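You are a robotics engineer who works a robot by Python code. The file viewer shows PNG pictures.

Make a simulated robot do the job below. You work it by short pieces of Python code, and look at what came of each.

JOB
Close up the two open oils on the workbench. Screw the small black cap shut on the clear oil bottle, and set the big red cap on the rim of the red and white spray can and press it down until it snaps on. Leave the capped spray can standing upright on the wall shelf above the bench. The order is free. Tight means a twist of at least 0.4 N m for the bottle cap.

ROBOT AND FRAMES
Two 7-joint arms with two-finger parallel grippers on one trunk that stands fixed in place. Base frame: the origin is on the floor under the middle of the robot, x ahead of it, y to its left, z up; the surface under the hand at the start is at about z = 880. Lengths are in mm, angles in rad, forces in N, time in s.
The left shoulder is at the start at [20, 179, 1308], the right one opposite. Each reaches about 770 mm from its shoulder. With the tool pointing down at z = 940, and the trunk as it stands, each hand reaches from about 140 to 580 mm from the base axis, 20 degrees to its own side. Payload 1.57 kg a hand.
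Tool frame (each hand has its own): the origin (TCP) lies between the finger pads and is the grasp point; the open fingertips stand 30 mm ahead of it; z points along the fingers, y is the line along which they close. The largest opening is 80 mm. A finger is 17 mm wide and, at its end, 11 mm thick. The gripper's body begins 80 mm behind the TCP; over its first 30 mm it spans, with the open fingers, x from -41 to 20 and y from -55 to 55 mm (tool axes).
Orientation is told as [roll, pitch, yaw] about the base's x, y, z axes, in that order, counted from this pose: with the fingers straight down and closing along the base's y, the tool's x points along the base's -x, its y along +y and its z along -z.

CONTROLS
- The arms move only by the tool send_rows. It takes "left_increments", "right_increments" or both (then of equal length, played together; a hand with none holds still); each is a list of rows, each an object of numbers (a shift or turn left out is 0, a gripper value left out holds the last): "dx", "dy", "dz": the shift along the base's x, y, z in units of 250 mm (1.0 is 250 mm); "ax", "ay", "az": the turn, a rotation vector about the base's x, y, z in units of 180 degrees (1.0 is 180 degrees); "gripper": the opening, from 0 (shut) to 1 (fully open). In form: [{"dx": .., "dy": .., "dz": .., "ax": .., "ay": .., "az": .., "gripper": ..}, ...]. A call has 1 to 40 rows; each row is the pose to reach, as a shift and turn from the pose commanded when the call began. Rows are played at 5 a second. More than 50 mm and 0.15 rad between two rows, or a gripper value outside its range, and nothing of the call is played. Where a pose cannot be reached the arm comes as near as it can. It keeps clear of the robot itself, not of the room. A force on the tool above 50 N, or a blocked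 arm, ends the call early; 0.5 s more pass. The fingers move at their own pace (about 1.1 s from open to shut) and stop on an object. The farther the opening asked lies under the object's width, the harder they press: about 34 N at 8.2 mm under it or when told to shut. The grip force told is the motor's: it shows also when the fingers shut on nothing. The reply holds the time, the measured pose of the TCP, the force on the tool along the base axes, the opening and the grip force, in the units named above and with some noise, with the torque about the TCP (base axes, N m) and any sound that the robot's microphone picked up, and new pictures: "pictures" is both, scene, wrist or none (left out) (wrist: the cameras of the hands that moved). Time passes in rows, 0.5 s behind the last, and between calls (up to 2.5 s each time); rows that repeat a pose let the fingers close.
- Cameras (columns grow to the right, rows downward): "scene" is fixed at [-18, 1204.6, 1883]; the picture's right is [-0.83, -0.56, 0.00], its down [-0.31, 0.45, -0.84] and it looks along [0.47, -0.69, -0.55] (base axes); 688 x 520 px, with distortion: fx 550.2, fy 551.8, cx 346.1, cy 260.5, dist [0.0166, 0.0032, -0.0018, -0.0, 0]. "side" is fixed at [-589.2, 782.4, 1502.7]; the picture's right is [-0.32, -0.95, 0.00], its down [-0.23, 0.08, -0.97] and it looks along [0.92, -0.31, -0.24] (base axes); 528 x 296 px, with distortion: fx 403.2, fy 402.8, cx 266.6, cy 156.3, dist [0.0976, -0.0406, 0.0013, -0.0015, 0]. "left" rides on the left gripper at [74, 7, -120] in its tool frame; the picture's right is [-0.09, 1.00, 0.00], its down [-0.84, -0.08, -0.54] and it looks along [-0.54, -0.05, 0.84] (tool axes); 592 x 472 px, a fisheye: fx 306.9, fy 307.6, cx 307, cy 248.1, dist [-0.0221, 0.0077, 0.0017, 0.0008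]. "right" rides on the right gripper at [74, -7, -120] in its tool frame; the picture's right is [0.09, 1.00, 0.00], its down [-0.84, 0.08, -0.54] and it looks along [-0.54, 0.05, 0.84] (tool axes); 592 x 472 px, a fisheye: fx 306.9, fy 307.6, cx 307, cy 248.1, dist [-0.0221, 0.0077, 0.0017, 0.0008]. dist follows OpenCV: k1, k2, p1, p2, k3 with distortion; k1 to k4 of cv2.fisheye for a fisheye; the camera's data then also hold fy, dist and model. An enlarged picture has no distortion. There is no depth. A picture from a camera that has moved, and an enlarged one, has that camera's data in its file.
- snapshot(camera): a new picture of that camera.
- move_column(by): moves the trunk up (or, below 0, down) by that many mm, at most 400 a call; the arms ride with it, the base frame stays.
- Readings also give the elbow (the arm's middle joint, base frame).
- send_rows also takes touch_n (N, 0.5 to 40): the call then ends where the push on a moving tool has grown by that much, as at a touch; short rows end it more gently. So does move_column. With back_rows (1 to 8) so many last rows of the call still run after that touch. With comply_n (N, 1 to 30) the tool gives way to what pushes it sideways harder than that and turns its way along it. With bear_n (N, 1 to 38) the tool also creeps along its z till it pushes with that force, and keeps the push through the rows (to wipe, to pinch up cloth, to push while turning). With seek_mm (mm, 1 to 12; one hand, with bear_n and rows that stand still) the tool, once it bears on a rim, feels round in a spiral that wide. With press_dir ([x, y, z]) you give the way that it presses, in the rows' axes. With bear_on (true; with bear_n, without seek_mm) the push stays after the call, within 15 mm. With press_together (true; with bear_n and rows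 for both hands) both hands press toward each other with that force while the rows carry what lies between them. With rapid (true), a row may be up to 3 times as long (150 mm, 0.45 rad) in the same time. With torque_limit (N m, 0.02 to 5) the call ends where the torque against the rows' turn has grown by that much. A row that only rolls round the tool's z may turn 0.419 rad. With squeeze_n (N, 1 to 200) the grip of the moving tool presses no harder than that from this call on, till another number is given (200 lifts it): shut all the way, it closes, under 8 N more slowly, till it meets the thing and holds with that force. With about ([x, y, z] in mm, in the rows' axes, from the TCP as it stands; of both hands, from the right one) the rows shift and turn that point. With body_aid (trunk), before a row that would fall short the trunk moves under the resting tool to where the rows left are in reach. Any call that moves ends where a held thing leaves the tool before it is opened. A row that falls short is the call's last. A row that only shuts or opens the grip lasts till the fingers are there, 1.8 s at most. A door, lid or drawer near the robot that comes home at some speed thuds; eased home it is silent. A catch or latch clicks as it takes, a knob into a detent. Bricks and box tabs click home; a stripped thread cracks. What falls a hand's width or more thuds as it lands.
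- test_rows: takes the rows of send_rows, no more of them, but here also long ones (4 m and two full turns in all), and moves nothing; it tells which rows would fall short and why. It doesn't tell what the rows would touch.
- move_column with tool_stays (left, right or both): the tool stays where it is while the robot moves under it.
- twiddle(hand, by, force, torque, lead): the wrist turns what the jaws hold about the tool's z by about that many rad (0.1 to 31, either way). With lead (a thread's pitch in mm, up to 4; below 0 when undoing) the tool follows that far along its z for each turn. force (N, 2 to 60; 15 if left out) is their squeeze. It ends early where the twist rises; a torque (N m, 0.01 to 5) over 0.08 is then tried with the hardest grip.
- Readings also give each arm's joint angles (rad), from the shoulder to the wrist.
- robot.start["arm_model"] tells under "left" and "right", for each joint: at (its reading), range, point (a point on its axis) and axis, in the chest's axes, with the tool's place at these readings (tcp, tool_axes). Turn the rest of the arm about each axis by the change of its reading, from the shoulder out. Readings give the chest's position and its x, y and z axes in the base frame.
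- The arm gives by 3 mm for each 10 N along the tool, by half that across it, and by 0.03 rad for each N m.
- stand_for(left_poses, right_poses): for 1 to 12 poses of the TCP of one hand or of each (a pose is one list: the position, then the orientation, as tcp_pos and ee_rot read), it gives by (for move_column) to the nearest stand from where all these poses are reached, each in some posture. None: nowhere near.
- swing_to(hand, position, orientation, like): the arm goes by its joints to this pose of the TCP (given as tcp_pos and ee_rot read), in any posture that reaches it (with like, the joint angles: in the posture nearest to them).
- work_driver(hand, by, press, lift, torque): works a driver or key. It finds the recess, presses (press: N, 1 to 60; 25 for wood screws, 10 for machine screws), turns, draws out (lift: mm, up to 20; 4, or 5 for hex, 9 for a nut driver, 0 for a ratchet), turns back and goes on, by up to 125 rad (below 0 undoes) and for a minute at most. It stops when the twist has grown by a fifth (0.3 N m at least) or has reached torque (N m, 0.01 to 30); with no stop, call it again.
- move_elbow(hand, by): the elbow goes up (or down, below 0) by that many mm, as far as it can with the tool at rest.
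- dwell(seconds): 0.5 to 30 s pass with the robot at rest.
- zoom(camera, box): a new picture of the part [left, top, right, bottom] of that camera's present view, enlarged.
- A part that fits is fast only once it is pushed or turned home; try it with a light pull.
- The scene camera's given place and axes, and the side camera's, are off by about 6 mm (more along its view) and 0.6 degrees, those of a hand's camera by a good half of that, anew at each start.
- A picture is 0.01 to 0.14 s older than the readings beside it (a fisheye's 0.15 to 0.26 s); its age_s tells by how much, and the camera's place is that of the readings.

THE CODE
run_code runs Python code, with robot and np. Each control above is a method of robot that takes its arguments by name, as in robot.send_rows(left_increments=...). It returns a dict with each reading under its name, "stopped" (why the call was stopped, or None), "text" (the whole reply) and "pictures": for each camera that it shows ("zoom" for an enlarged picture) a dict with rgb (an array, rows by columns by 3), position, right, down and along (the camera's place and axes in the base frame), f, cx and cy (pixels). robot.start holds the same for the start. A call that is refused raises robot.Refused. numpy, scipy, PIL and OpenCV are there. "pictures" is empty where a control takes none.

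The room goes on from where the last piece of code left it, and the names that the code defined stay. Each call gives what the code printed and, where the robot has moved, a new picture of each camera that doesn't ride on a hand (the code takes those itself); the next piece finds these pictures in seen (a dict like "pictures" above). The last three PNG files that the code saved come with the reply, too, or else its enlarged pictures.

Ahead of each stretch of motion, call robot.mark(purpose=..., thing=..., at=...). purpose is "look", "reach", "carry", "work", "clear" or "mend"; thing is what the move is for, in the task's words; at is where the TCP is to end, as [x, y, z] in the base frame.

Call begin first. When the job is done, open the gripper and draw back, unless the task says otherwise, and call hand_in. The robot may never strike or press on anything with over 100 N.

Request:
begin()

```text
The code runs in /workdir/runs/start0.
time: 0.0
left_tcp_pos: [361.3, 366.1, 1447.8]
left_ee_rot: [0.001, 0.001, -0.001]
left_wrist_force: [-0.4, 0.0, -0.5]
left_ft_torque: [0.03, 0.03, -0.02]
left_finger_gap: 80.0
left_grasp_force: 0.1
left_joint angles: [-0.354, 2.498, 0.539, 0.956, 2.323, -2.011, -0.01]
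left_elbow: [127.9, 341.5, 1528.5]
right_tcp_pos: [339.2, 0.4, 1491.6]
right_ee_rot: [0.0, -0.001, -0.002]
right_wrist_force: [0.0, -0.4, 0.8]
right_ft_torque: [0.0, -0.01, 0.01]
right_finger_gap: 80.2
right_grasp_force: 0.0
right_joint angles: [2.69, -0.017, -2.166, 0.815, -0.401, 2.011, -2.393]
right_elbow: [158.4, -150.8, 1566.1]
trunk travel left (down, up): [-362.0, 208.0]
chest position: [-0.1, -0.4, 1307.8]
chest axes: [[1.0, 0.0, 0.0], [0.0, 1.0, 0.0], [0.0, 0.0, 1.0]]
at 0 s; pictures: scene, side
```

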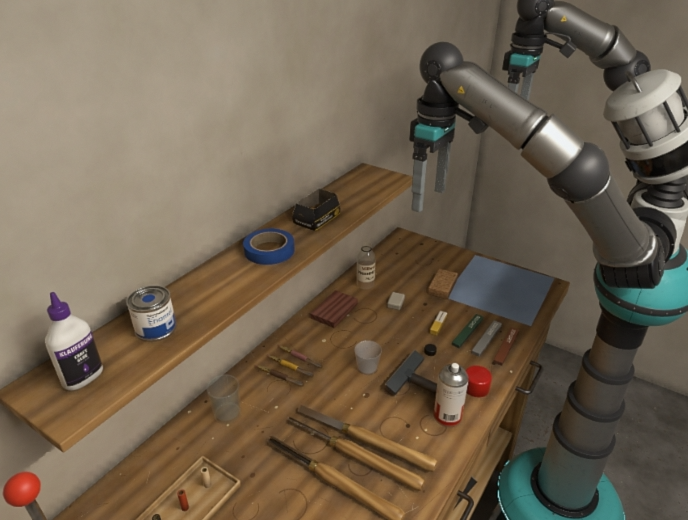

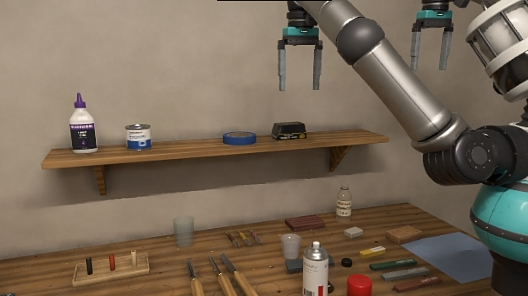

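```python
import json
print({k:(v if k not in('pictures',) else list(v.keys())) for k,v in robot.start.items() if k!='text'})
from PIL import Image
def save(p,name): Image.fromarray(p['rgb']).save(name)
z1=robot.zoom(camera='scene',box=[400,330,515,435])['pictures']['zoom']
z2=robot.zoom(camera='scene',box=[320,225,420,310])['pictures']['zoom']
z3=robot.zoom(camera='side',box=[270,210,400,296])['pictures']['zoom']
for z in (z1,z2,z3): print({k:(v if k!='rgb' else v.shape) for k,v in z.items()})
```

```text
{'stopped': None, 'time': 0.0, 'left_tcp_pos': [361.3, 366.1, 1447.8], 'left_ee_rot': [0.001, 0.001, -0.001], 'left_wrist_force': [-0.4, 0.0, -0.5], 'left_ft_torque': [0.03, 0.03, -0.02], 'left_finger_gap': 80.0, 'left_grasp_force': 0.1, 'left_joint angles': [-0.354, 2.498, 0.539, 0.956, 2.323, -2.011, -0.01], 'left_elbow': [127.9, 341.5, 1528.5], 'right_tcp_pos': [339.2, 0.4, 1491.6], 'right_ee_rot': [0.0, -0.001, -0.002], 'right_wrist_force': [0.0, -0.4, 0.8], 'right_ft_torque': [0.0, -0.01, 0.01], 'right_finger_gap': 80.2, 'right_grasp_force': 0.0, 'right_joint angles': [2.69, -0.017, -2.166, 0.815, -0.401, 2.011, -2.393], 'right_elbow': [158.4, -150.8, 1566.1], 'trunk travel left (down, up)': [-362.0, 208.0], 'chest position': [-0.1, -0.4, 1307.8], 'chest axes': [[1.0, 0.0, 0.0], [0.0, 1.0, 0.0], [0.0, 0.0, 1.0]], 'pictures': ['scene', 'right', 'left', 'side'], 'arm_model': {'left': {'at': [-0.35378, 2.49792, 0.53878, 0.95679, 2.32286, -2.0101, -0.01134], 'range': [[-1.15192, 2.96706], [-0.40143, 2.56563], [-2.56563, 2.56563], [0.03491, 2.51327], [-2.86234, 2.86234], [-2.00713, 2.00713], [-3.00197, 3.00197]], 'point': [[20.0, 113.2, 0.0], [20.0, 179.2, 0.0], [44.2, 231.6, 65.6], [126.5, 342.3, 218.3], [195.9, 363.8, 272.4], [361.3, 365.7, 350.1], [361.3, 365.7, 295.1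]], 'axis': [[0.0, -1.0, 0.0], [0.938, 0.0, -0.3465], [-0.2772, -0.6001, -0.7504], [0.3028, 0.6866, -0.6609], [-0.905, -0.0103, -0.4253], [0.0114, -0.9999, 0.0], [-0.0001, 0.0, 1.0]], 'slides': [False, False, False, False, False, False, False], 'tcp': [361.3, 365.7, 140.1], 'tool_axes': [[-1.0, -0.0001, -0.0001], [-0.0001, 1.0, 0.0], [0.0001, 0.0, -1.0]]}, 'right': {'at': [2.6892, -0.01798, -2.16648, 0.81559, -0.40073, 2.00992, -2.39215], 'range': [[-1.15192, 2.96706], [-0.40143, 2.56563], [-2.56563, 2.56563], [0.03491, 2.51327], [-2.86234, 2.86234], [-2.00713, 2.00713], [-3.00197, 3.00197]], 'point': [[20.0, -113.2, 0.0], [20.0, -179.2, 0.0], [58.2, -177.7, 78.6], [161.4, -150.6, 254.6], [217.7, -113.4, 314.9], [338.7, -1.0, 393.2], [338.8, -0.8, 338.2]], 'axis': [[0.0, -1.0, 0.0], [0.8994, 0.0, -0.4371], [0.437, 0.0179, 0.8993], [-0.7489, 0.561, 0.3527], [0.6623, 0.6149, 0.4281], [-0.6805, 0.7328, 0.0001], [0.0023, 0.0023, -1.0]], 'slides': [False, False, False, False, False, False, False], 'tcp': [339.2, -0.5, 183.2], 'tool_axes': [[-1.0, 0.0011, -0.0023], [0.0011, 1.0, 0.0023], [0.0023, 0.0023, -1.0]]}}}
{'position': array([ -18. , 1204.6, 1883. ]), 'right': array([-0.8296, -0.5584,  0.    ]), 'down': array([-0.3057,  0.4542, -0.8368]), 'along': array([ 0.4673, -0.6942, -0.5475]), 'f': 2713.6, 'cx': -204.9, 'cy': -342.1, 'age_s': 0.027, 'rgb': (516, 688, 3)}
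{'position': array([ -18. , 1204.6, 1883. ]), 'right': array([-0.8296, -0.5584,  0.    ]), 'down': array([-0.3057,  0.4542, -0.8368]), 'along': array([ 0.4673, -0.6942, -0.5475]), 'f': 3350.7, 'cx': 198.5, 'cy': 215.2, 'age_s': 0.027, 'rgb': (516, 688, 3)}
{'position': array([-589.2,  782.4, 1502.7]), 'right': array([-0.3218, -0.9468,  0.    ]), 'down': array([-0.2298,  0.0781, -0.9701]), 'along': array([ 0.9185, -0.3122, -0.2427]), 'f': 1403.9, 'cx': 28.0, 'cy': -185.0, 'age_s': 0.013, 'rgb': (296, 528, 3)}
at 0 s; pictures: 002_zoom.png, 003_zoom.png, 004_zoom.png
```

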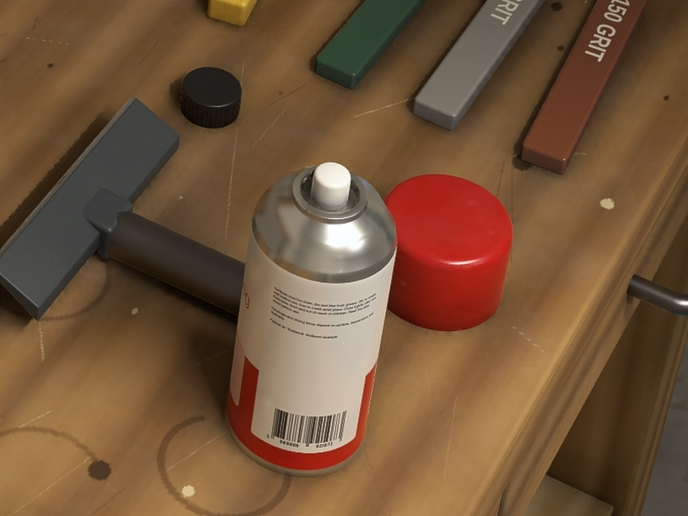

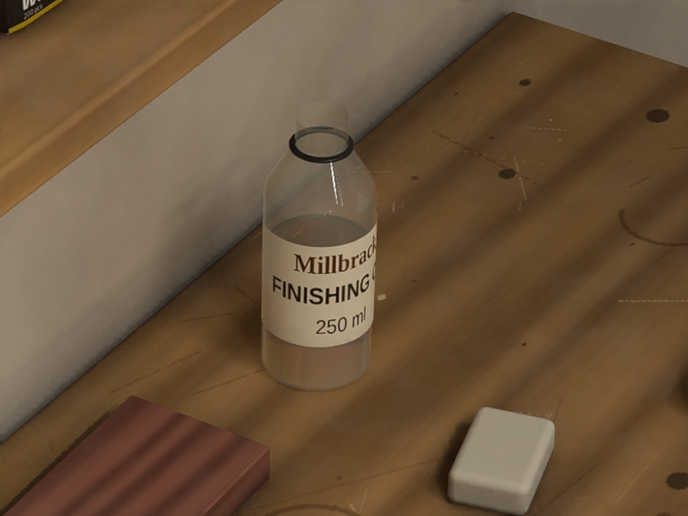

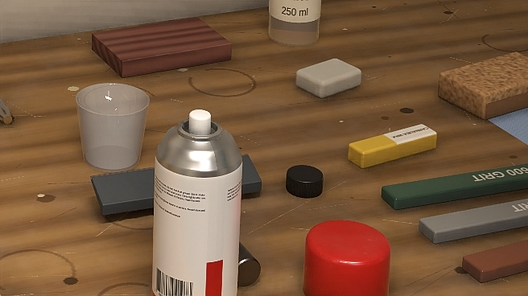

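```python
z4=robot.zoom(camera='side',box=[310,178,390,223])['pictures']['zoom']
L0=robot.snapshot(camera='left')['pictures']['left']
R0=robot.snapshot(camera='right')['pictures']['right']
save(z4,'z4.png');save(L0,'L0.png');save(R0,'R0.png')
for z in (z4,L0,R0): print({k:(v if k!='rgb' else v.shape) for k,v in z.items()})
print({k:(v if k!='rgb' else v.shape) for k,v in robot.start['pictures']['scene'].items()})
```

```text
{'position': array([-589.2,  782.4, 1502.7]), 'right': array([-0.3218, -0.9468,  0.    ]), 'down': array([-0.2298,  0.0781, -0.9701]), 'along': array([ 0.9185, -0.3122, -0.2427]), 'f': 2650.9, 'cx': -281.1, 'cy': -141.3, 'age_s': 0.013, 'rgb': (296, 528, 3)}
{'position': array([ 287.5,  373.2, 1569.2]), 'right': array([ 9.240e-02,  9.958e-01, -8.000e-04]), 'down': array([ 0.837 , -0.0772,  0.5419]), 'along': array([ 0.5395, -0.0508, -0.8404]), 'f': 306.9, 'cx': 307.0, 'cy': 248.1, 'fy': 307.6, 'dist': array([-0.0221,  0.0077,  0.0017,  0.0008]), 'model': 'fisheye', 'age_s': 0.23, 'rgb': (472, 592, 3)}
{'position': array([ 264.3,   -7.7, 1611.2]), 'right': array([-0.0913,  0.9958,  0.0022]), 'down': array([0.835 , 0.0754, 0.545 ]), 'along': array([ 0.5426,  0.0516, -0.8384]), 'f': 306.9, 'cx': 307.0, 'cy': 248.1, 'fy': 307.6, 'dist': array([-0.0221,  0.0077,  0.0017,  0.0008]), 'model': 'fisheye', 'age_s': 0.18, 'rgb': (472, 592, 3)}
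{'position': array([ -18. , 1204.6, 1883. ]), 'right': array([-0.8296, -0.5584,  0.    ]), 'down': array([-0.3057,  0.4542, -0.8368]), 'along': array([ 0.4673, -0.6942, -0.5475]), 'f': 550.2, 'cx': 346.1, 'cy': 260.5, 'fy': 551.8, 'dist': array([ 0.0166,  0.0032, -0.0018, -0.    ,  0.    ]), 'model': 'radial', 'age_s': 0.027, 'rgb': (520, 688, 3)}
at 0 s; pictures: z4.png, L0.png, R0.png
```

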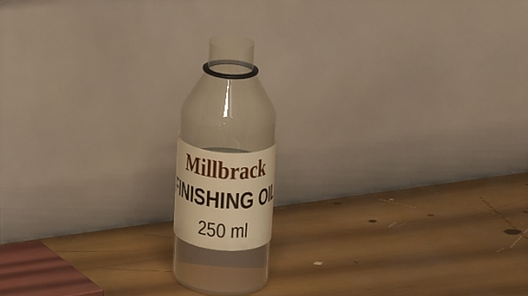

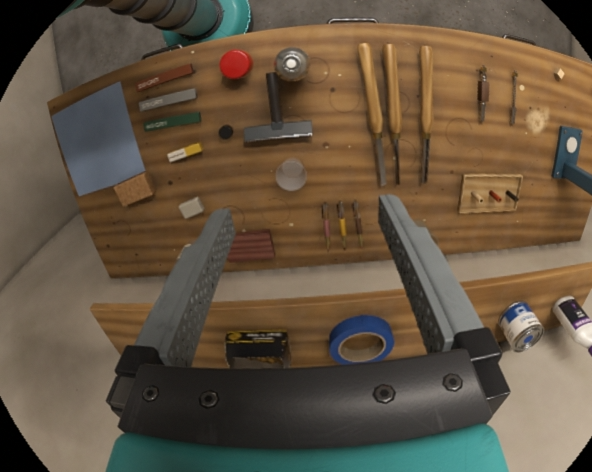

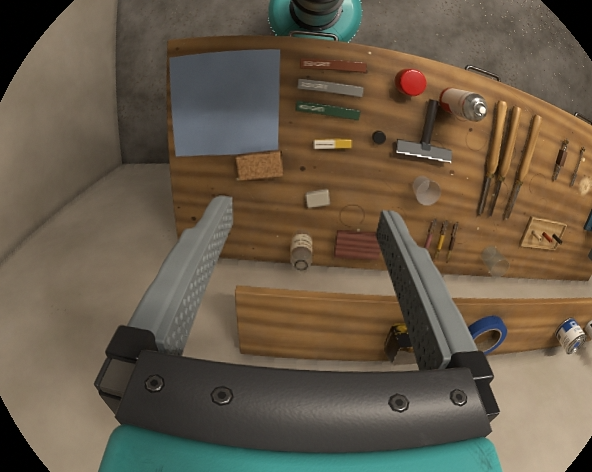

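```python
import cv2
def ray(p,u,v):
    if 'dist' in p and p.get('model')=='fisheye':
        K=np.array([[p['f'],0,p['cx']],[0,p['fy'],p['cy']],[0,0,1.]])
        x,y=cv2.fisheye.undistortPoints(np.array([[[u,v]]],float),K,np.array(p['dist'],float))[0,0]
    elif 'dist' in p:
        K=np.array([[p['f'],0,p['cx']],[0,p['fy'],p['cy']],[0,0,1.]])
        x,y=cv2.undistortPoints(np.array([[[u,v]]],float),K,np.array(p['dist'],float))[0,0]
    else:
        x=(u-p['cx'])/p['f'];y=(v-p['cy'])/p['f']
    d=np.array(p['along'])+x*np.array(p['right'])+y*np.array(p['down'])
    return np.array(p['position'],float),d/np.linalg.norm(d)
def proj(p,P):
    P=np.atleast_2d(np.array(P,float))-p['position']
    c=np.stack([P@p['right'],P@p['down'],P@p['along']],1)
    if 'dist' in p:
        K=np.array([[p['f'],0,p['cx']],[0,p['fy'],p['cy']],[0,0,1.]])
        if p.get('model')=='fisheye':
            return cv2.fisheye.projectPoints(c[None],np.zeros(3),np.zeros(3),K,np.array(p['dist'],float))[0][0]
        return cv2.projectPoints(c,np.zeros(3),np.zeros(3),K,np.array(p['dist'],float))[0][:,0]
    return np.stack([p['cx']+p['f']*c[:,0]/c[:,2],p['cy']+p['f']*c[:,1]/c[:,2]],1)
def atz(p,u,v,z):
    o,d=ray(p,u,v);return o+d*(z-o[2])/d[2]
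def tri(obs):
    A=np.zeros((3,3));b=np.zeros(3);rs=[ray(*o) for o in obs]
    for o,d in rs:
        M=np.eye(3)-np.outer(d,d);A+=M;b+=M@o
    P=np.linalg.solve(A,b)
    return P.round(1),[round(float(np.linalg.norm(np.cross(P-o,d))),1) for o,d in rs]
np.set_printoptions(suppress=True,precision=3)
zl=robot.zoom(camera='left',box=[205,35,335,145])['pictures']['zoom']
zr=robot.zoom(camera='right',box=[365,55,495,155])['pictures']['zoom']
zr2=robot.zoom(camera='right',box=[260,220,345,290])['pictures']['zoom']
```

```text
at 0 s; pictures: 008_zoom.png, 009_zoom.png, 010_zoom.png
```

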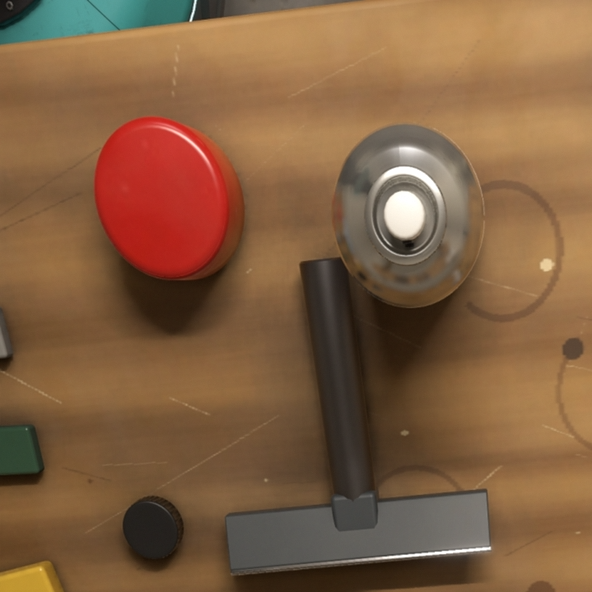

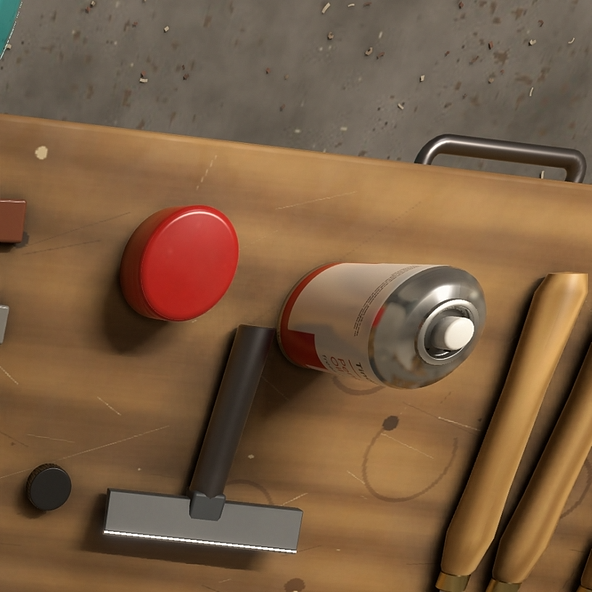

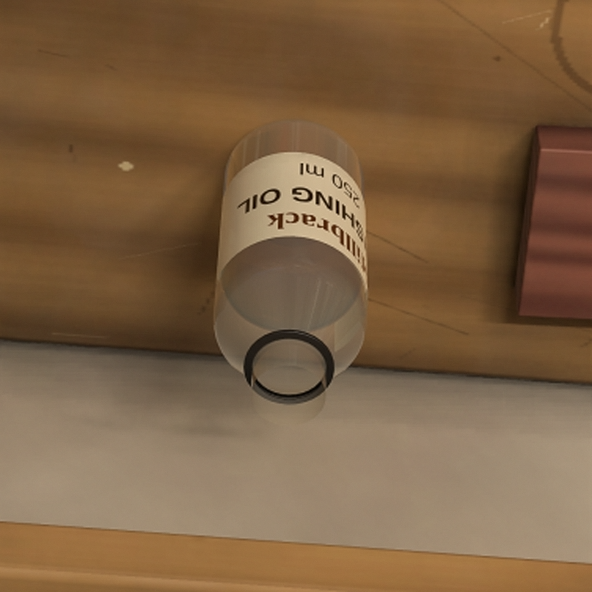

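```python
S0=robot.start['pictures']['scene'];D0=robot.start['pictures']['side']
print('nozzle top',tri([(z1,331.5,172),(z3,200,114.5),(zl,404.5,214),(zr,459,333)]))
print('redcap top',tri([(z1,448,219),(z3,347,240),(zl,161,198),(zr,189,263)]))
print('blackcap top',tri([(z1,211,87.5),(z3,304.5,173),(zl,151,529),(zr,50,488)]))
print('ring',tri([(z2,321.5,144),(z4,230.5,69),(zr2,289.5,367)]))
print('neck top',tri([(z2,323,113),(z4,232,42),(zr2,289,393)]))
print('speck',tri([(z1,607,204),(zr,41,153)]), tri([(z1,188,491),(zl,547,265)]),tri([(z2,382,297),(z4,318,263),(zr2,125,166)]), tri([(z1,99,469),(zl,573,348),(zr,390,423)]))
print('shelf front right corner',tri([(S0,411,177),(D0,388,137),(R0,236,287),(L0,92,304)]))
print('shelf front left corner',tri([(S0,63,444),(D0,42,162)]))
print('shelf back right',tri([(S0,364,163),(R0,240,352)]))
print('tape top',tri([(S0,268,240),(D0,239,134),(L0,362,346)]))
print('paint',tri([(S0,148,297),(D0,137,126),(L0,526,337)]))
z5=robot.zoom(camera='scene',box=[160,140,430,340])['pictures']['zoom']
z6=robot.zoom(camera='side',box=[200,90,400,202])['pictures']['zoom']
z7=robot.zoom(camera='scene',box=[0,240,280,460])['pictures']['zoom']
```

```text
nozzle top (array([ 271.1,  351.4, 1039.7]), [4.7, 5.4, 3.9, 0.3])
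redcap top (array([250.4, 231.6, 924.5]), [4.2, 5.9, 4.5, 1.0])
blackcap top (array([401. , 181.5, 895.6]), [4.9, 5.9, 4.6, 1.2])
ring (array([ 707. ,   21.7, 1011. ]), [5.6, 5.4, 2.9])
neck top (array([ 706.3,   21.7, 1028.1]), [6.4, 5.8, 3.4])
speck (array([200.5, 130.5, 884.5]), [1.3, 1.3]) (array([293.7, 414.3, 884. ]), [3.1, 3.1]) (array([709. , -46.4, 880.1]), [6.0, 5.9, 3.1]) (array([333.3, 426. , 883.9]), [3.3, 3.7, 0.5])
shelf front right corner (array([ 622. ,  -94.8, 1214.3]), [14.5, 5.7, 8.9, 10.7])
shelf front left corner (array([ 611.7, 1001.9, 1223.1]), [3.7, 3.7])
shelf back right (array([ 794. , -100.8, 1221.2]), [3.9, 3.9])
tape top (array([ 710.6,  432.5, 1244.5]), [6.4, 6.3, 7.9])
paint (array([ 712.8,  753.3, 1286. ]), [6.3, 8.3, 8.6])
at 0 s; pictures: 011_zoom.png, 012_zoom.png, 013_zoom.png
```

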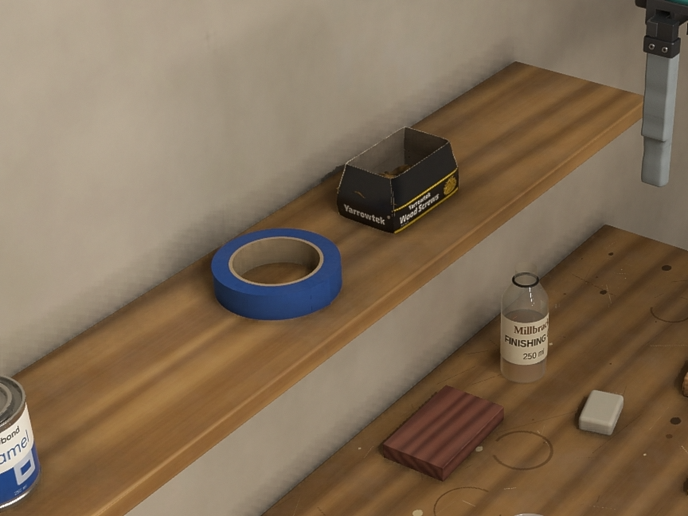

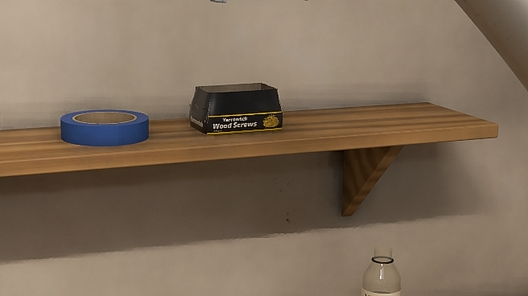

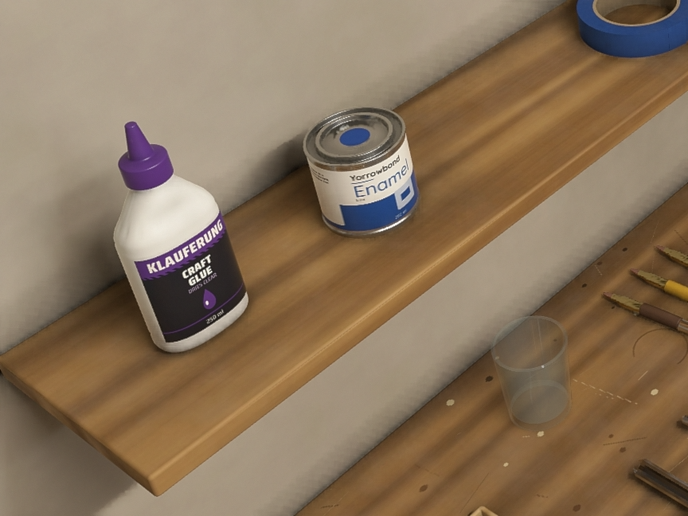

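```python
def zoom(cam,box):
    p=robot.zoom(camera=cam,box=[int(round(b)) for b in box])['pictures']['zoom'];p['cam']=cam;return p
for p,c in ((S0,'scene'),(D0,'side'),(L0,'left'),(R0,'right'),(z1,'scene'),(z2,'scene'),(z3,'side'),(z4,'side'),(z5,'scene'),(z6,'side'),(z7,'scene'),(zl,'left'),(zr,'right'),(zr2,'right')): p['cam']=c
tiles={'scene':[],'side':[],'left':[],'right':[]}
for b in ([400,220,580,355],[290,230,470,365],[380,330,560,465],[220,320,400,455],[280,385,460,520],[110,385,290,520]): tiles['scene'].append(zoom('scene',b))
for b in ([330,200,500,296],[200,200,370,296],[60,200,230,296]): tiles['side'].append(zoom('side',b))
for b in ([90,40,240,190],[200,25,350,175],[330,20,480,170],[110,140,260,290],[230,130,380,280],[400,90,550,240]): tiles['left'].append(zoom('left',b))
for b in ([160,130,310,280],[260,30,410,180],[260,130,410,280],[380,55,530,205],[390,140,540,290]): tiles['right'].append(zoom('right',b))
X0,X1,Y0,Y1=170,810,-320,800
res=0.7
xs=np.arange(X0,X1,res);ys=np.arange(Y0,Y1,res)
GX,GY=np.meshgrid(xs,ys,indexing='ij')
def ortho(p,z=880):
    P=np.stack([GX.ravel(),GY.ravel(),np.full(GX.size,z)],1)
    uv=proj(p,P).astype(np.float32).reshape(*GX.shape,2)
    h,w=p['rgb'].shape[:2]
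    m=(uv[...,0]>2)&(uv[...,0]<w-3)&(uv[...,1]>2)&(uv[...,1]<h-3)
    return cv2.remap(p['rgb'],uv[...,0],uv[...,1],cv2.INTER_LINEAR),m
O={};OI={}
for c in tiles:
    im=np.zeros((*GX.shape,3),np.uint8);idx=-np.ones(GX.shape,int)
    for i,p in enumerate(tiles[c]):
        o,m=ortho(p);im[m]=o[m];idx[m]=i
    O[c]=im;OI[c]=idx
for c in ('scene','left','right'): Image.fromarray(O[c]).save(f'o_{c}.png')
```

```text
at 0 s; pictures: o_scene.png, o_left.png, o_right.png
```

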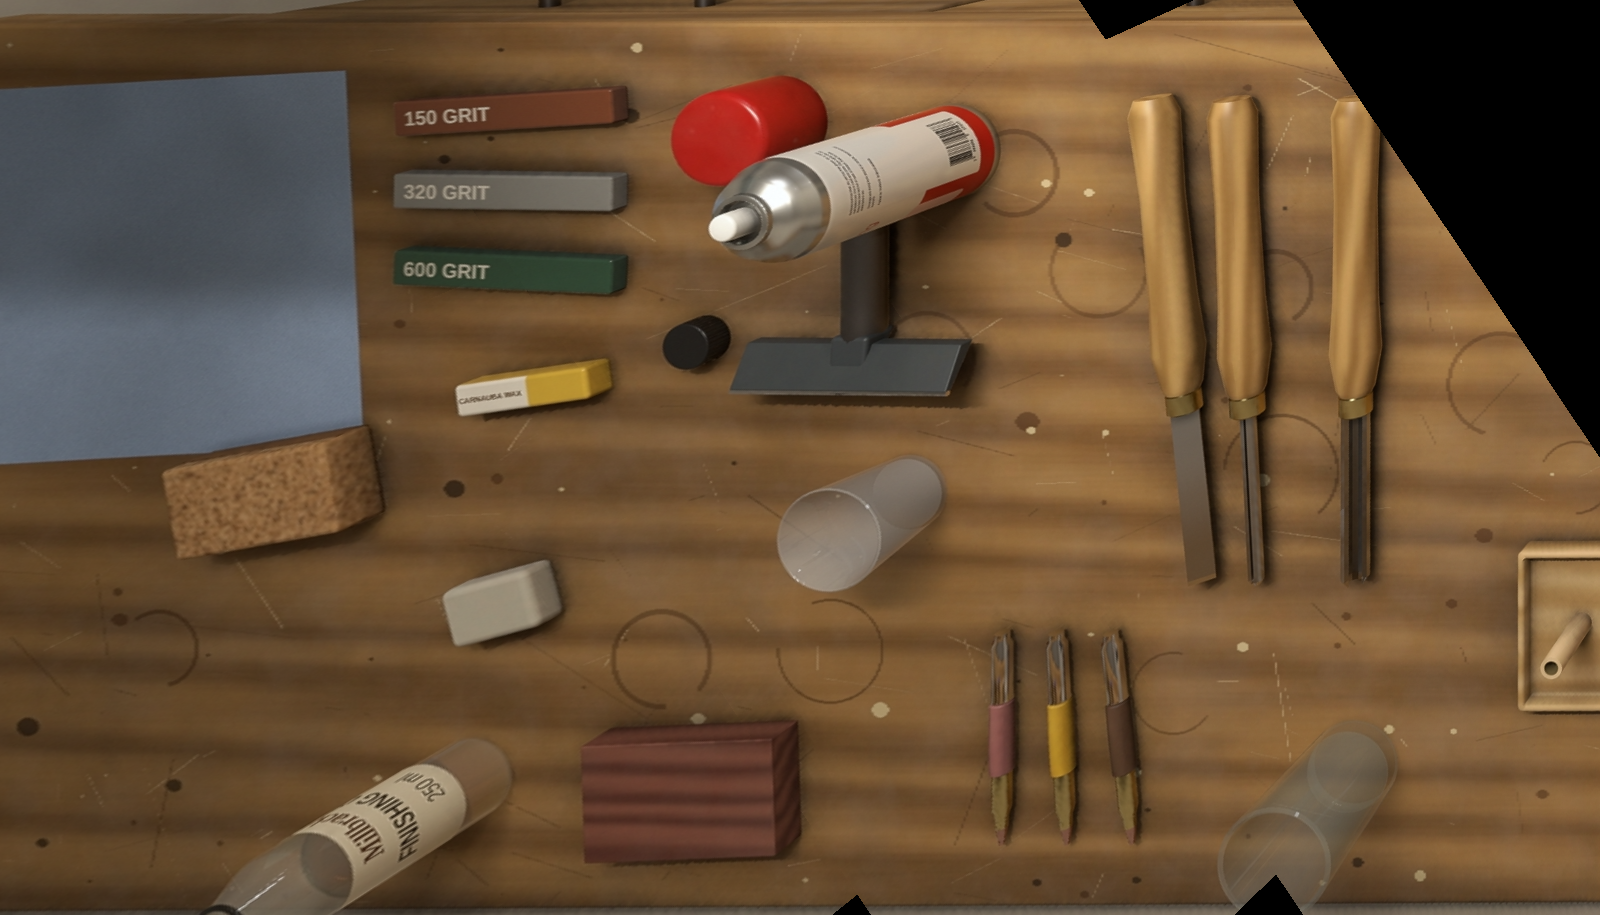

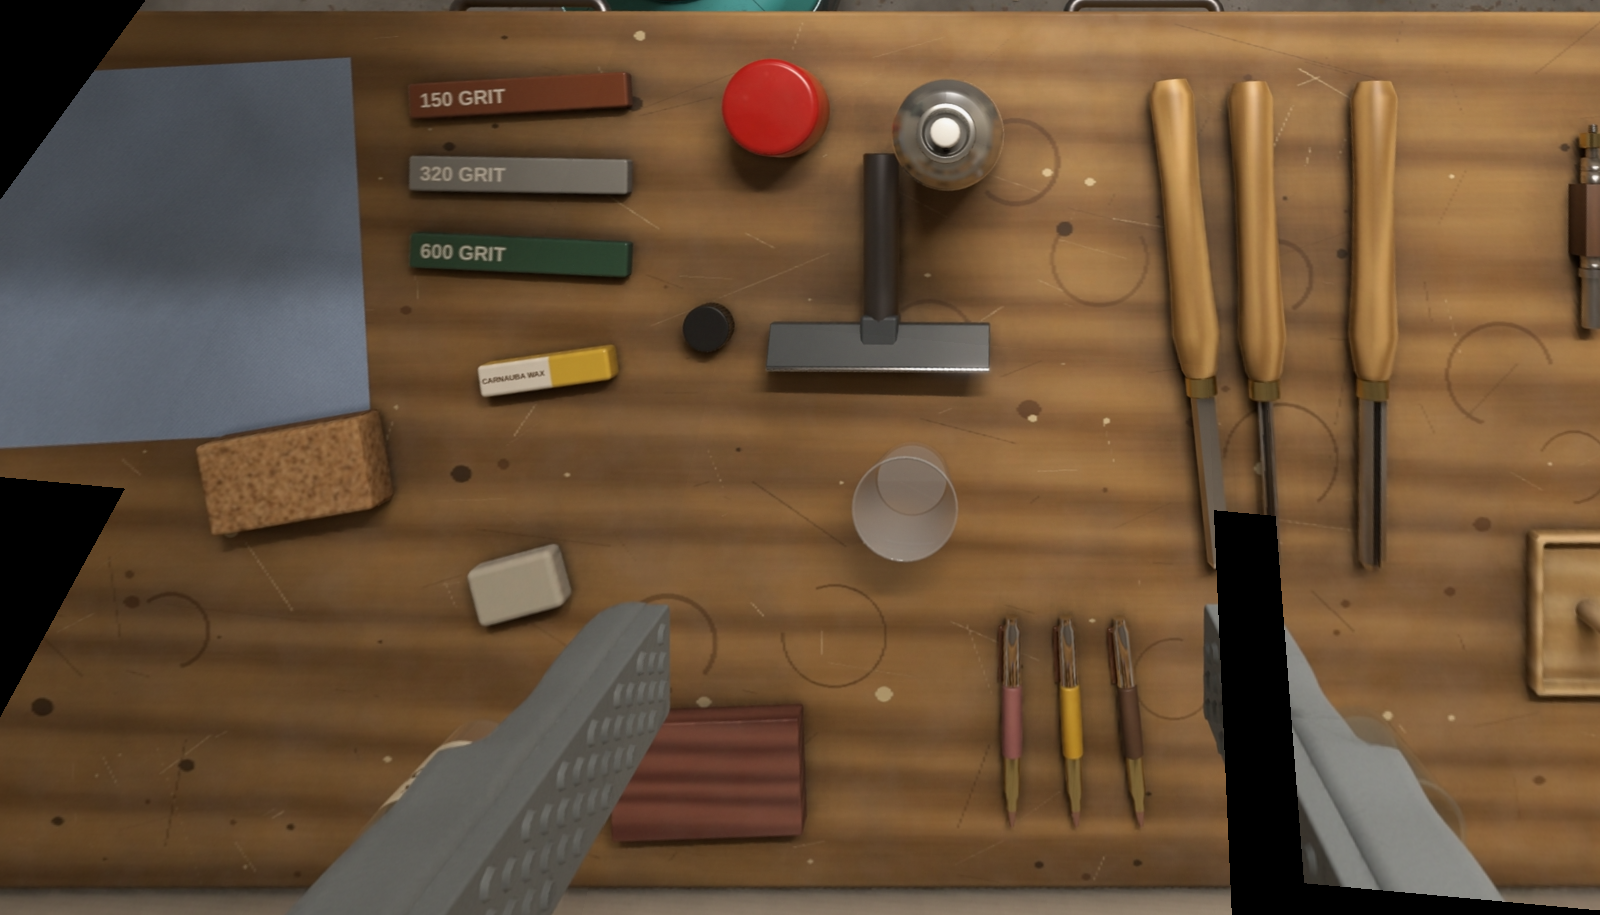

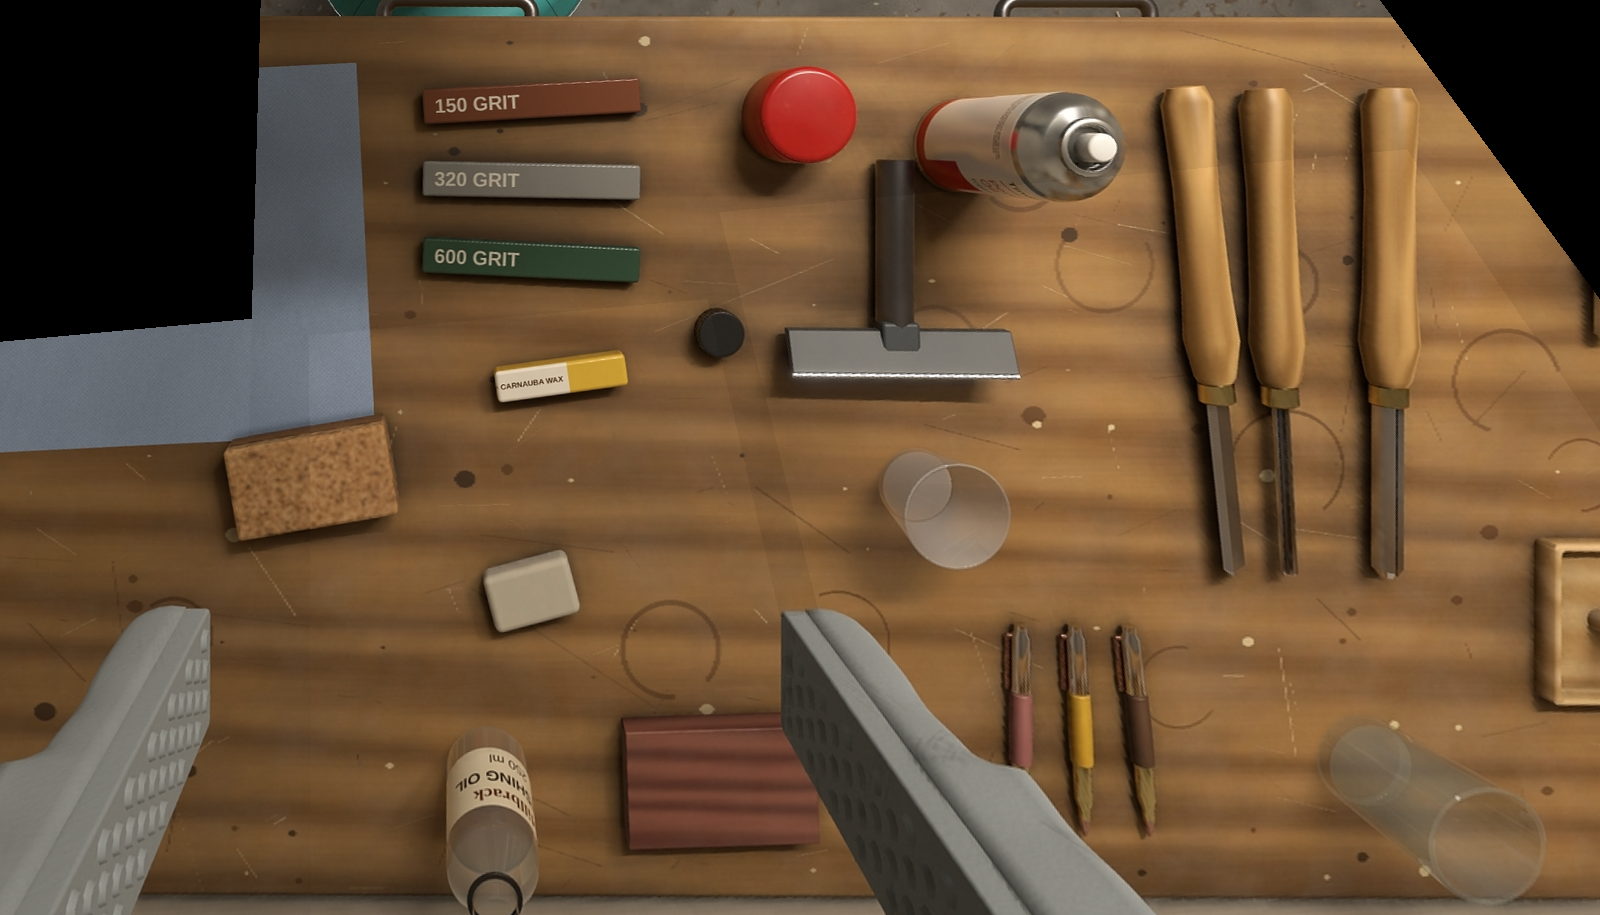

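```python
specks=[(644,41),(454,151),(410,315),(465,479),(570,480),(741,455),(1069,234),(1034,417),(1111,428),(707,709),(1247,642),(1489,532),(1457,600),(389,765),(45,711),(292,833),(1363,857),(1044,872),(1547,790),(932,281),(1315,82),(60,826),(1351,611),(1457,727),(1142,873),(507,469)]
def hp(im):
    g=cv2.cvtColor(im,cv2.COLOR_RGB2GRAY).astype(np.float32)
    return cv2.GaussianBlur(g,(0,0),1.2)-cv2.GaussianBlur(g,(0,0),10)
H={c:hp(O[c]) for c in O}
def subpix(r):
    _,mx,_,(a,b)=cv2.minMaxLoc(r)
    if 0<a<r.shape[1]-1 and 0<b<r.shape[0]-1:
        da=.5*(r[b,a-1]-r[b,a+1])/(r[b,a-1]-2*r[b,a]+r[b,a+1]);db=.5*(r[b-1,a]-r[b+1,a])/(r[b-1,a]-2*r[b,a]+r[b+1,a])
        return a+da,b+db,mx
    return a,b,0
OBS=[]
for i,(u,v) in enumerate(specks):
    w=14;s=24
    T=H['right'][v-w:v+w+1,u-w:u+w+1]
    line=f'{i} {(u,v)}'
    for c in O:
        Hp=np.pad(H[c],60)
        A=Hp[v+60-w-s:v+60+w+s+1,u+60-w-s:u+60+w+s+1]
        a,b,mx=subpix(cv2.matchTemplate(A,T,cv2.TM_CCOEFF_NORMED))
        uu,vv=u+a-s,v+b-s
        line+=f' | {c} {uu-u:.1f},{vv-v:.1f} {mx:.2f}'
        if mx>0.8 and 0<=vv<GX.shape[0] and OI[c][int(vv),int(uu)]>=0:
            p=tiles[c][OI[c][int(vv),int(uu)]]
            q=proj(p,[X0+vv*res,Y0+uu*res,880])[0]
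            OBS.append((p,q[0],q[1],f's{i}'))
    print(line)
f1=zoom('scene',[385,140,485,220]);f2=zoom('side',[250,45,350,101]);f3=zoom('side',[380,25,480,81])
```

```text
0 (644, 41) | scene -7.9,6.6 0.99 | side -14.9,16.0 0.33 | left -4.9,-5.3 0.99 | right -0.0,0.0 1.00
1 (454, 151) | scene 11.9,11.3 0.91 | side -9.1,0.8 0.78 | left -4.9,-5.2 0.99 | right 0.0,-0.0 1.00
2 (410, 315) | scene -10.6,9.1 0.97 | side 12.8,-2.3 0.97 | left -4.3,-4.6 0.98 | right 0.0,-0.0 1.00
3 (465, 479) | scene -10.6,9.7 0.99 | side 13.3,-2.9 0.99 | left -3.7,-5.2 1.00 | right 0.0,-0.0 1.00
4 (570, 480) | scene -9.5,9.1 0.98 | side 13.2,-3.8 0.98 | left -3.8,-5.5 0.97 | right 0.0,-0.0 1.00
5 (741, 455) | scene -8.4,7.8 0.91 | side -12.5,-7.2 0.66 | left -4.0,-5.7 0.92 | right -0.0,-0.0 1.00
6 (1069, 234) | scene -6.0,5.1 1.00 | side 9.6,-6.3 0.96 | left -4.9,-6.0 1.00 | right -0.0,-0.0 1.00
7 (1034, 417) | scene -6.0,5.8 1.00 | side 11.2,-6.4 0.99 | left -4.5,-6.3 0.99 | right 0.0,-0.0 1.00
8 (1111, 428) | scene -5.7,5.4 0.98 | side 10.8,-6.8 0.99 | left -4.9,-6.5 0.98 | right -0.0,-0.0 1.00
9 (707, 709) | scene -8.7,9.5 0.98 | side 13.4,-3.8 0.97 | left -3.0,-7.2 0.99 | right -0.0,-0.0 1.00
10 (1247, 642) | scene -5.4,5.2 0.99 | side 11.6,-7.6 0.98 | left 3.1,2.6 0.26 | right -0.0,0.0 1.00
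11 (1489, 532) | scene -5.4,3.1 1.00 | side 9.4,-9.4 0.99 | left -7.1,-8.1 1.00 | right 0.0,-0.0 1.00
12 (1457, 600) | scene -5.2,3.5 0.98 | side 9.9,-9.2 0.99 | left -7.0,-8.6 0.99 | right -0.0,0.0 1.00
13 (389, 765) | scene 24.0,4.0 0.00 | side 14.8,-1.8 0.98 | left -2.1,-6.6 0.98 | right 0.0,-0.0 1.00
14 (45, 711) | scene -17.3,15.1 0.98 | side 14.7,0.4 0.95 | left -2.8,-4.7 0.98 | right -0.0,-0.0 1.00
15 (292, 833) | scene 12.3,19.8 0.36 | side 15.0,-1.0 0.96 | left -1.6,-6.2 0.99 | right 0.0,-0.0 1.00
16 (1363, 857) | scene -4.9,5.3 0.99 | side 12.5,-8.4 0.92 | left -7.3,-21.7 0.39 | right -0.0,-0.0 1.00
17 (1044, 872) | scene 13.1,4.1 0.85 | side 15.3,13.8 0.46 | left 15.4,-11.9 0.83 | right 0.0,0.0 1.00
18 (1547, 790) | scene -4.9,3.3 0.99 | side 10.9,-9.7 0.98 | left -8.1,-10.6 0.99 | right -0.0,-0.0 1.00
19 (932, 281) | scene -6.3,6.0 0.96 | side 23.0,-8.8 0.36 | left -4.3,-5.8 0.97 | right 0.0,-0.0 1.00
20 (1315, 82) | scene -5.7,3.9 0.97 | side -24.0,-24.0 0.00 | left -5.8,-6.0 0.99 | right -0.0,-0.0 1.00
21 (60, 826) | scene 3.1,22.4 0.47 | side 3.1,7.3 0.40 | left 15.2,13.5 0.49 | right 0.0,0.0 1.00
22 (1351, 611) | scene -5.3,4.3 0.99 | side 10.1,-8.5 0.85 | left -6.1,-8.3 0.99 | right 0.0,-0.0 1.00
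23 (1457, 727) | scene -4.9,3.8 0.99 | side 10.9,-9.0 0.99 | left -7.0,-9.7 0.99 | right 0.0,0.0 1.00
24 (1142, 873) | scene -5.0,7.4 0.53 | side 13.6,-6.2 0.61 | left -4.2,-9.8 0.51 | right 0.0,-0.0 1.00
25 (507, 469) | scene -10.2,9.3 0.99 | side 13.0,-3.4 0.98 | left -3.7,-5.4 0.99 | right -0.0,0.0 1.00
at 0 s; pictures: 034_zoom.png, 035_zoom.png, 036_zoom.png
```

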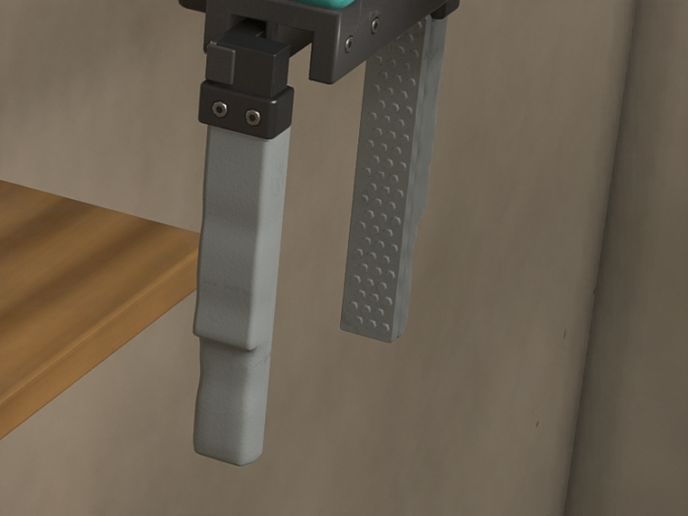

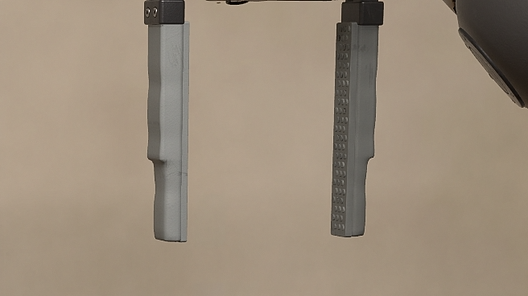

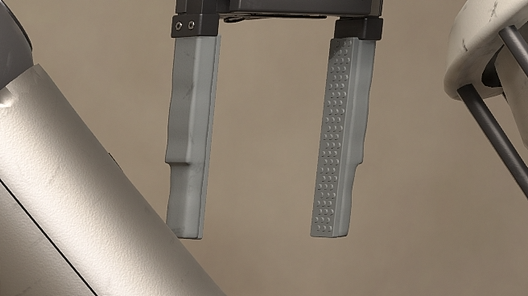

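```python
from scipy.optimize import least_squares
from scipy.spatial.transform import Rotation as Rot
CAMS=['scene','side','left','right']
COR={c:np.zeros(6) for c in CAMS}
def fix(p,cor=None):
    e=(cor or COR)[p['cam']]
    R=np.stack([p['right'],p['down'],p['along']],1)
    R2=R@Rot.from_rotvec(e[3:]).as_matrix()
    q=dict(p);q['position']=p['position']+R@e[:3];q['right'],q['down'],q['along']=R2.T
    return q
OBS=[o for o in OBS if o[3] not in('s17','s21','s24') and not(o[3]=='s1' and o[0]['cam']=='scene')]
man={'noz':[(z1,331.5,172),(z3,200,114.5),(zl,404.5,214),(zr,459,333)],'bk':[(z1,211,87.5),(z3,304.5,173),(zl,151,529),(zr,50,488)],'ring':[(z2,321.5,144),(z4,230.5,69),(zr2,289.5,367)]}
for k,v in man.items(): OBS+=[(*o,k) for o in v]
def o2p(p,u,v): 
    q=proj(p,[X0+v*res,Y0+u*res,880])[0];return (p,q[0],q[1])
lt=np.array([361.3,365.8,1417.8]);rt=np.array([339.2,0,1461.4])
KN=[((f1,340,329),lt+[8.5,-40,0]),((f1,391,342),lt+[-8.5,-40,0]),((f2,331,234.5),lt+[8.5,-40,0]),((f2,345,236),lt+[-8.5,-40,0]),((f2,186.5,241),lt+[-8.5,40,0]),
((f3,310.5,236),rt+[8.5,-40,0]),((f3,332,237.5),rt+[-8.5,-40,0]),((f3,202,238),rt+[-8.5,40,0]),
(o2p(L0,670,605),lt+[-8.5,-40,0]),(o2p(L0,1205,605),lt+[-8.5,40,0]),(o2p(R0,210,609),rt+[-8.5,-40,0]),(o2p(R0,782,612),rt+[-8.5,40,0])]
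def BA(OBS,KN,zprior=(880,3)):
    names=sorted({o[3] for o in OBS});names=[n for n in names if sum(o[3]==n for o in OBS)>1]
    ob=[o for o in OBS if o[3] in names]
    P0=np.array([tri([o[:3] for o in ob if o[3]==n])[0] for n in names])
    def pre(p,u,v):
        R=np.stack([p['right'],p['down'],p['along']],1);o,d=ray(p,u,v);return CAMS.index(p['cam']),o,R,np.linalg.solve(R,d)
    pr=[pre(*o[:3]) for o in ob]+[pre(*k[0]) for k in KN]
    ci=np.array([a[0] for a in pr]);oo=np.array([a[1] for a in pr]);RR=np.array([a[2] for a in pr]);dd=np.array([a[3] for a in pr])
    pi=[names.index(o[3]) for o in ob];KP=np.array([k[1] for k in KN])
    sig=np.array([0.35]*len(ob)+[0.6]*len(KN))
    sp=[i for i,n in enumerate(names) if n[0]=='s']
    def f(x):
        e=x[:24].reshape(4,6);zb=x[24];P=x[25:].reshape(-1,3)
        dR=Rot.from_rotvec(e[:,3:]).as_matrix()
        o=oo+np.einsum('nij,nj->ni',RR,e[ci,:3]);d=np.einsum('nij,njk,nk->ni',RR,dR[ci],dd)
        r=np.cross(np.vstack([P[pi],KP])-o,d)/sig[:,None]
        s=np.array([[5,5,9,.008,.008,.008]]*2+[[2.5,2.5,4,.005,.005,.005]]*2)
        return np.r_[r.ravel(),(e/s).ravel(),(P[sp,2]-zb)/0.1,(zb-zprior[0])/zprior[1]]
    s=least_squares(f,np.r_[np.zeros(24),880,P0.ravel()],loss='soft_l1',x_scale='jac')
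    e=s.x[:24].reshape(4,6)
    r=f(s.x)[:3*len(pr)].reshape(-1,3)*sig[:,None]
    print('zb',s.x[24],'rms',np.sqrt((r**2).sum(1).mean()),'max',np.linalg.norm(r,axis=1).max(),'known',np.linalg.norm(r[len(ob):],axis=1))
    return {c:e[i] for i,c in enumerate(CAMS)},dict(zip(names,s.x[25:].reshape(-1,3)))
COR,PTS=BA(OBS,KN)
for c in CAMS: print(c,COR[c][:3],np.degrees(COR[c][3:]))
print({k:PTS[k] for k in man})
def T(obs): return tri([(fix(p),u,v) for p,u,v in obs])
print('redcap top',T([(z1,448,219),(z3,347,240),(zl,161,198),(zr,189,263)]))
print('neck top',T([(z2,323,113),(z4,232,42),(zr2,289,393)]))
print('shelf back right',T([(z5,516,62),(z6,427,102)]))
print('shelf front right',T([(z6,497,124),(R0,236,287),(L0,92,304)]))
print('shelf front left',T([(z7,155,482),(D0,42,161)]))
print('tape',T([(z5,276,260),(z6,105,117.5)]))
print('box corner',T([(z5,395,233),(z6,206,134)]))
```

```text
zb 879.5366731875637 rms 0.3341528432177776 max 1.3448189277252933 known [0.628 0.296 0.789 0.459 1.345 1.095 0.802 1.108 0.601 1.021 0.396 0.657]
scene [ 0.66  -4.524  1.365] [-0.415  0.098 -0.028]
side [ 1.618 -3.901  4.138] [-0.125  0.244 -0.   ]
left [ 0.13  -2.626  0.258] [-0.357  0.209  0.056]
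right [ 0.846 -1.596  1.107] [-0.006  0.019 -0.143]
{'noz': array([ 269.537,  350.537, 1039.307]), 'bk': array([399.453, 181.098, 894.486]), 'ring': array([ 702.104,   21.195, 1010.352])}
redcap top (array([249.1, 231.1, 923.6]), [0.4, 0.8, 0.4, 0.8])
neck top (array([ 701.4,   21.2, 1027.4]), [0.9, 0.6, 0.5])
shelf back right (array([ 793.4,  -95.1, 1218.5]), [0.2, 0.2])
shelf front right (array([ 611.2,  -92.5, 1214.9]), [5.1, 4.3, 5.4])
shelf front left (array([ 610.1,  997.9, 1223.3]), [2.8, 2.8])
tape (array([ 708.4,  429.9, 1243.6]), [0.0, 0.0])
box corner (array([ 672.6,  305.4, 1221.3]), [0.5, 0.5])
at 0 s; pictures: none, as the robot has not moved
```

```python
def circ(c,r,n=72):
    t=np.linspace(0,2*np.pi,n,endpoint=False);return np.stack([c[0]+r*np.cos(t),c[1]+r*np.sin(t),np.full(n,c[2])],1)
def over(p,cs,scale=1):
    im=cv2.resize(p['rgb'],None,fx=scale,fy=scale,interpolation=cv2.INTER_CUBIC);q=fix(p)
    for c,r in cs:
        for u,v in proj(q,circ(c,r,48)):
            if abs(u)<5000 and abs(v)<5000: cv2.circle(im,(int(round(((u+.5)*scale-.5)*8)),int(round(((v+.5)*scale-.5)*8))),6,(0,255,0),-1,cv2.LINE_AA,3)
    return im
def hcat(ims,name):
    h=max(i.shape[0] for i in ims)
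    Image.fromarray(np.hstack([np.pad(i,((0,h-i.shape[0]),(0,0),(0,0))) for i in ims])).save(name)
cs=[((269.5,350.5,880),31.5),((269.5,350.5,1003),31.5),((269.5,350.5,1039.5),8),((249.1,231.1,880),32),((249.1,231.1,921),32),((399.5,181.1,880),16),((399.5,181.1,894.5),16),((702,21.2,881),27),((702,21.2,1010.3),15.5),((702,21.2,1027),12.5),((702,21.2,985),27)]
hcat([over(z1,cs),over(z3,cs,2)],'a.png');hcat([over(z2,cs),over(z4,cs,2)],'b.png');hcat([over(zl,cs),over(zr,cs),over(zr2,cs)],'c.png')
```

```text
at 0 s; pictures: a.png, b.png, c.png
```

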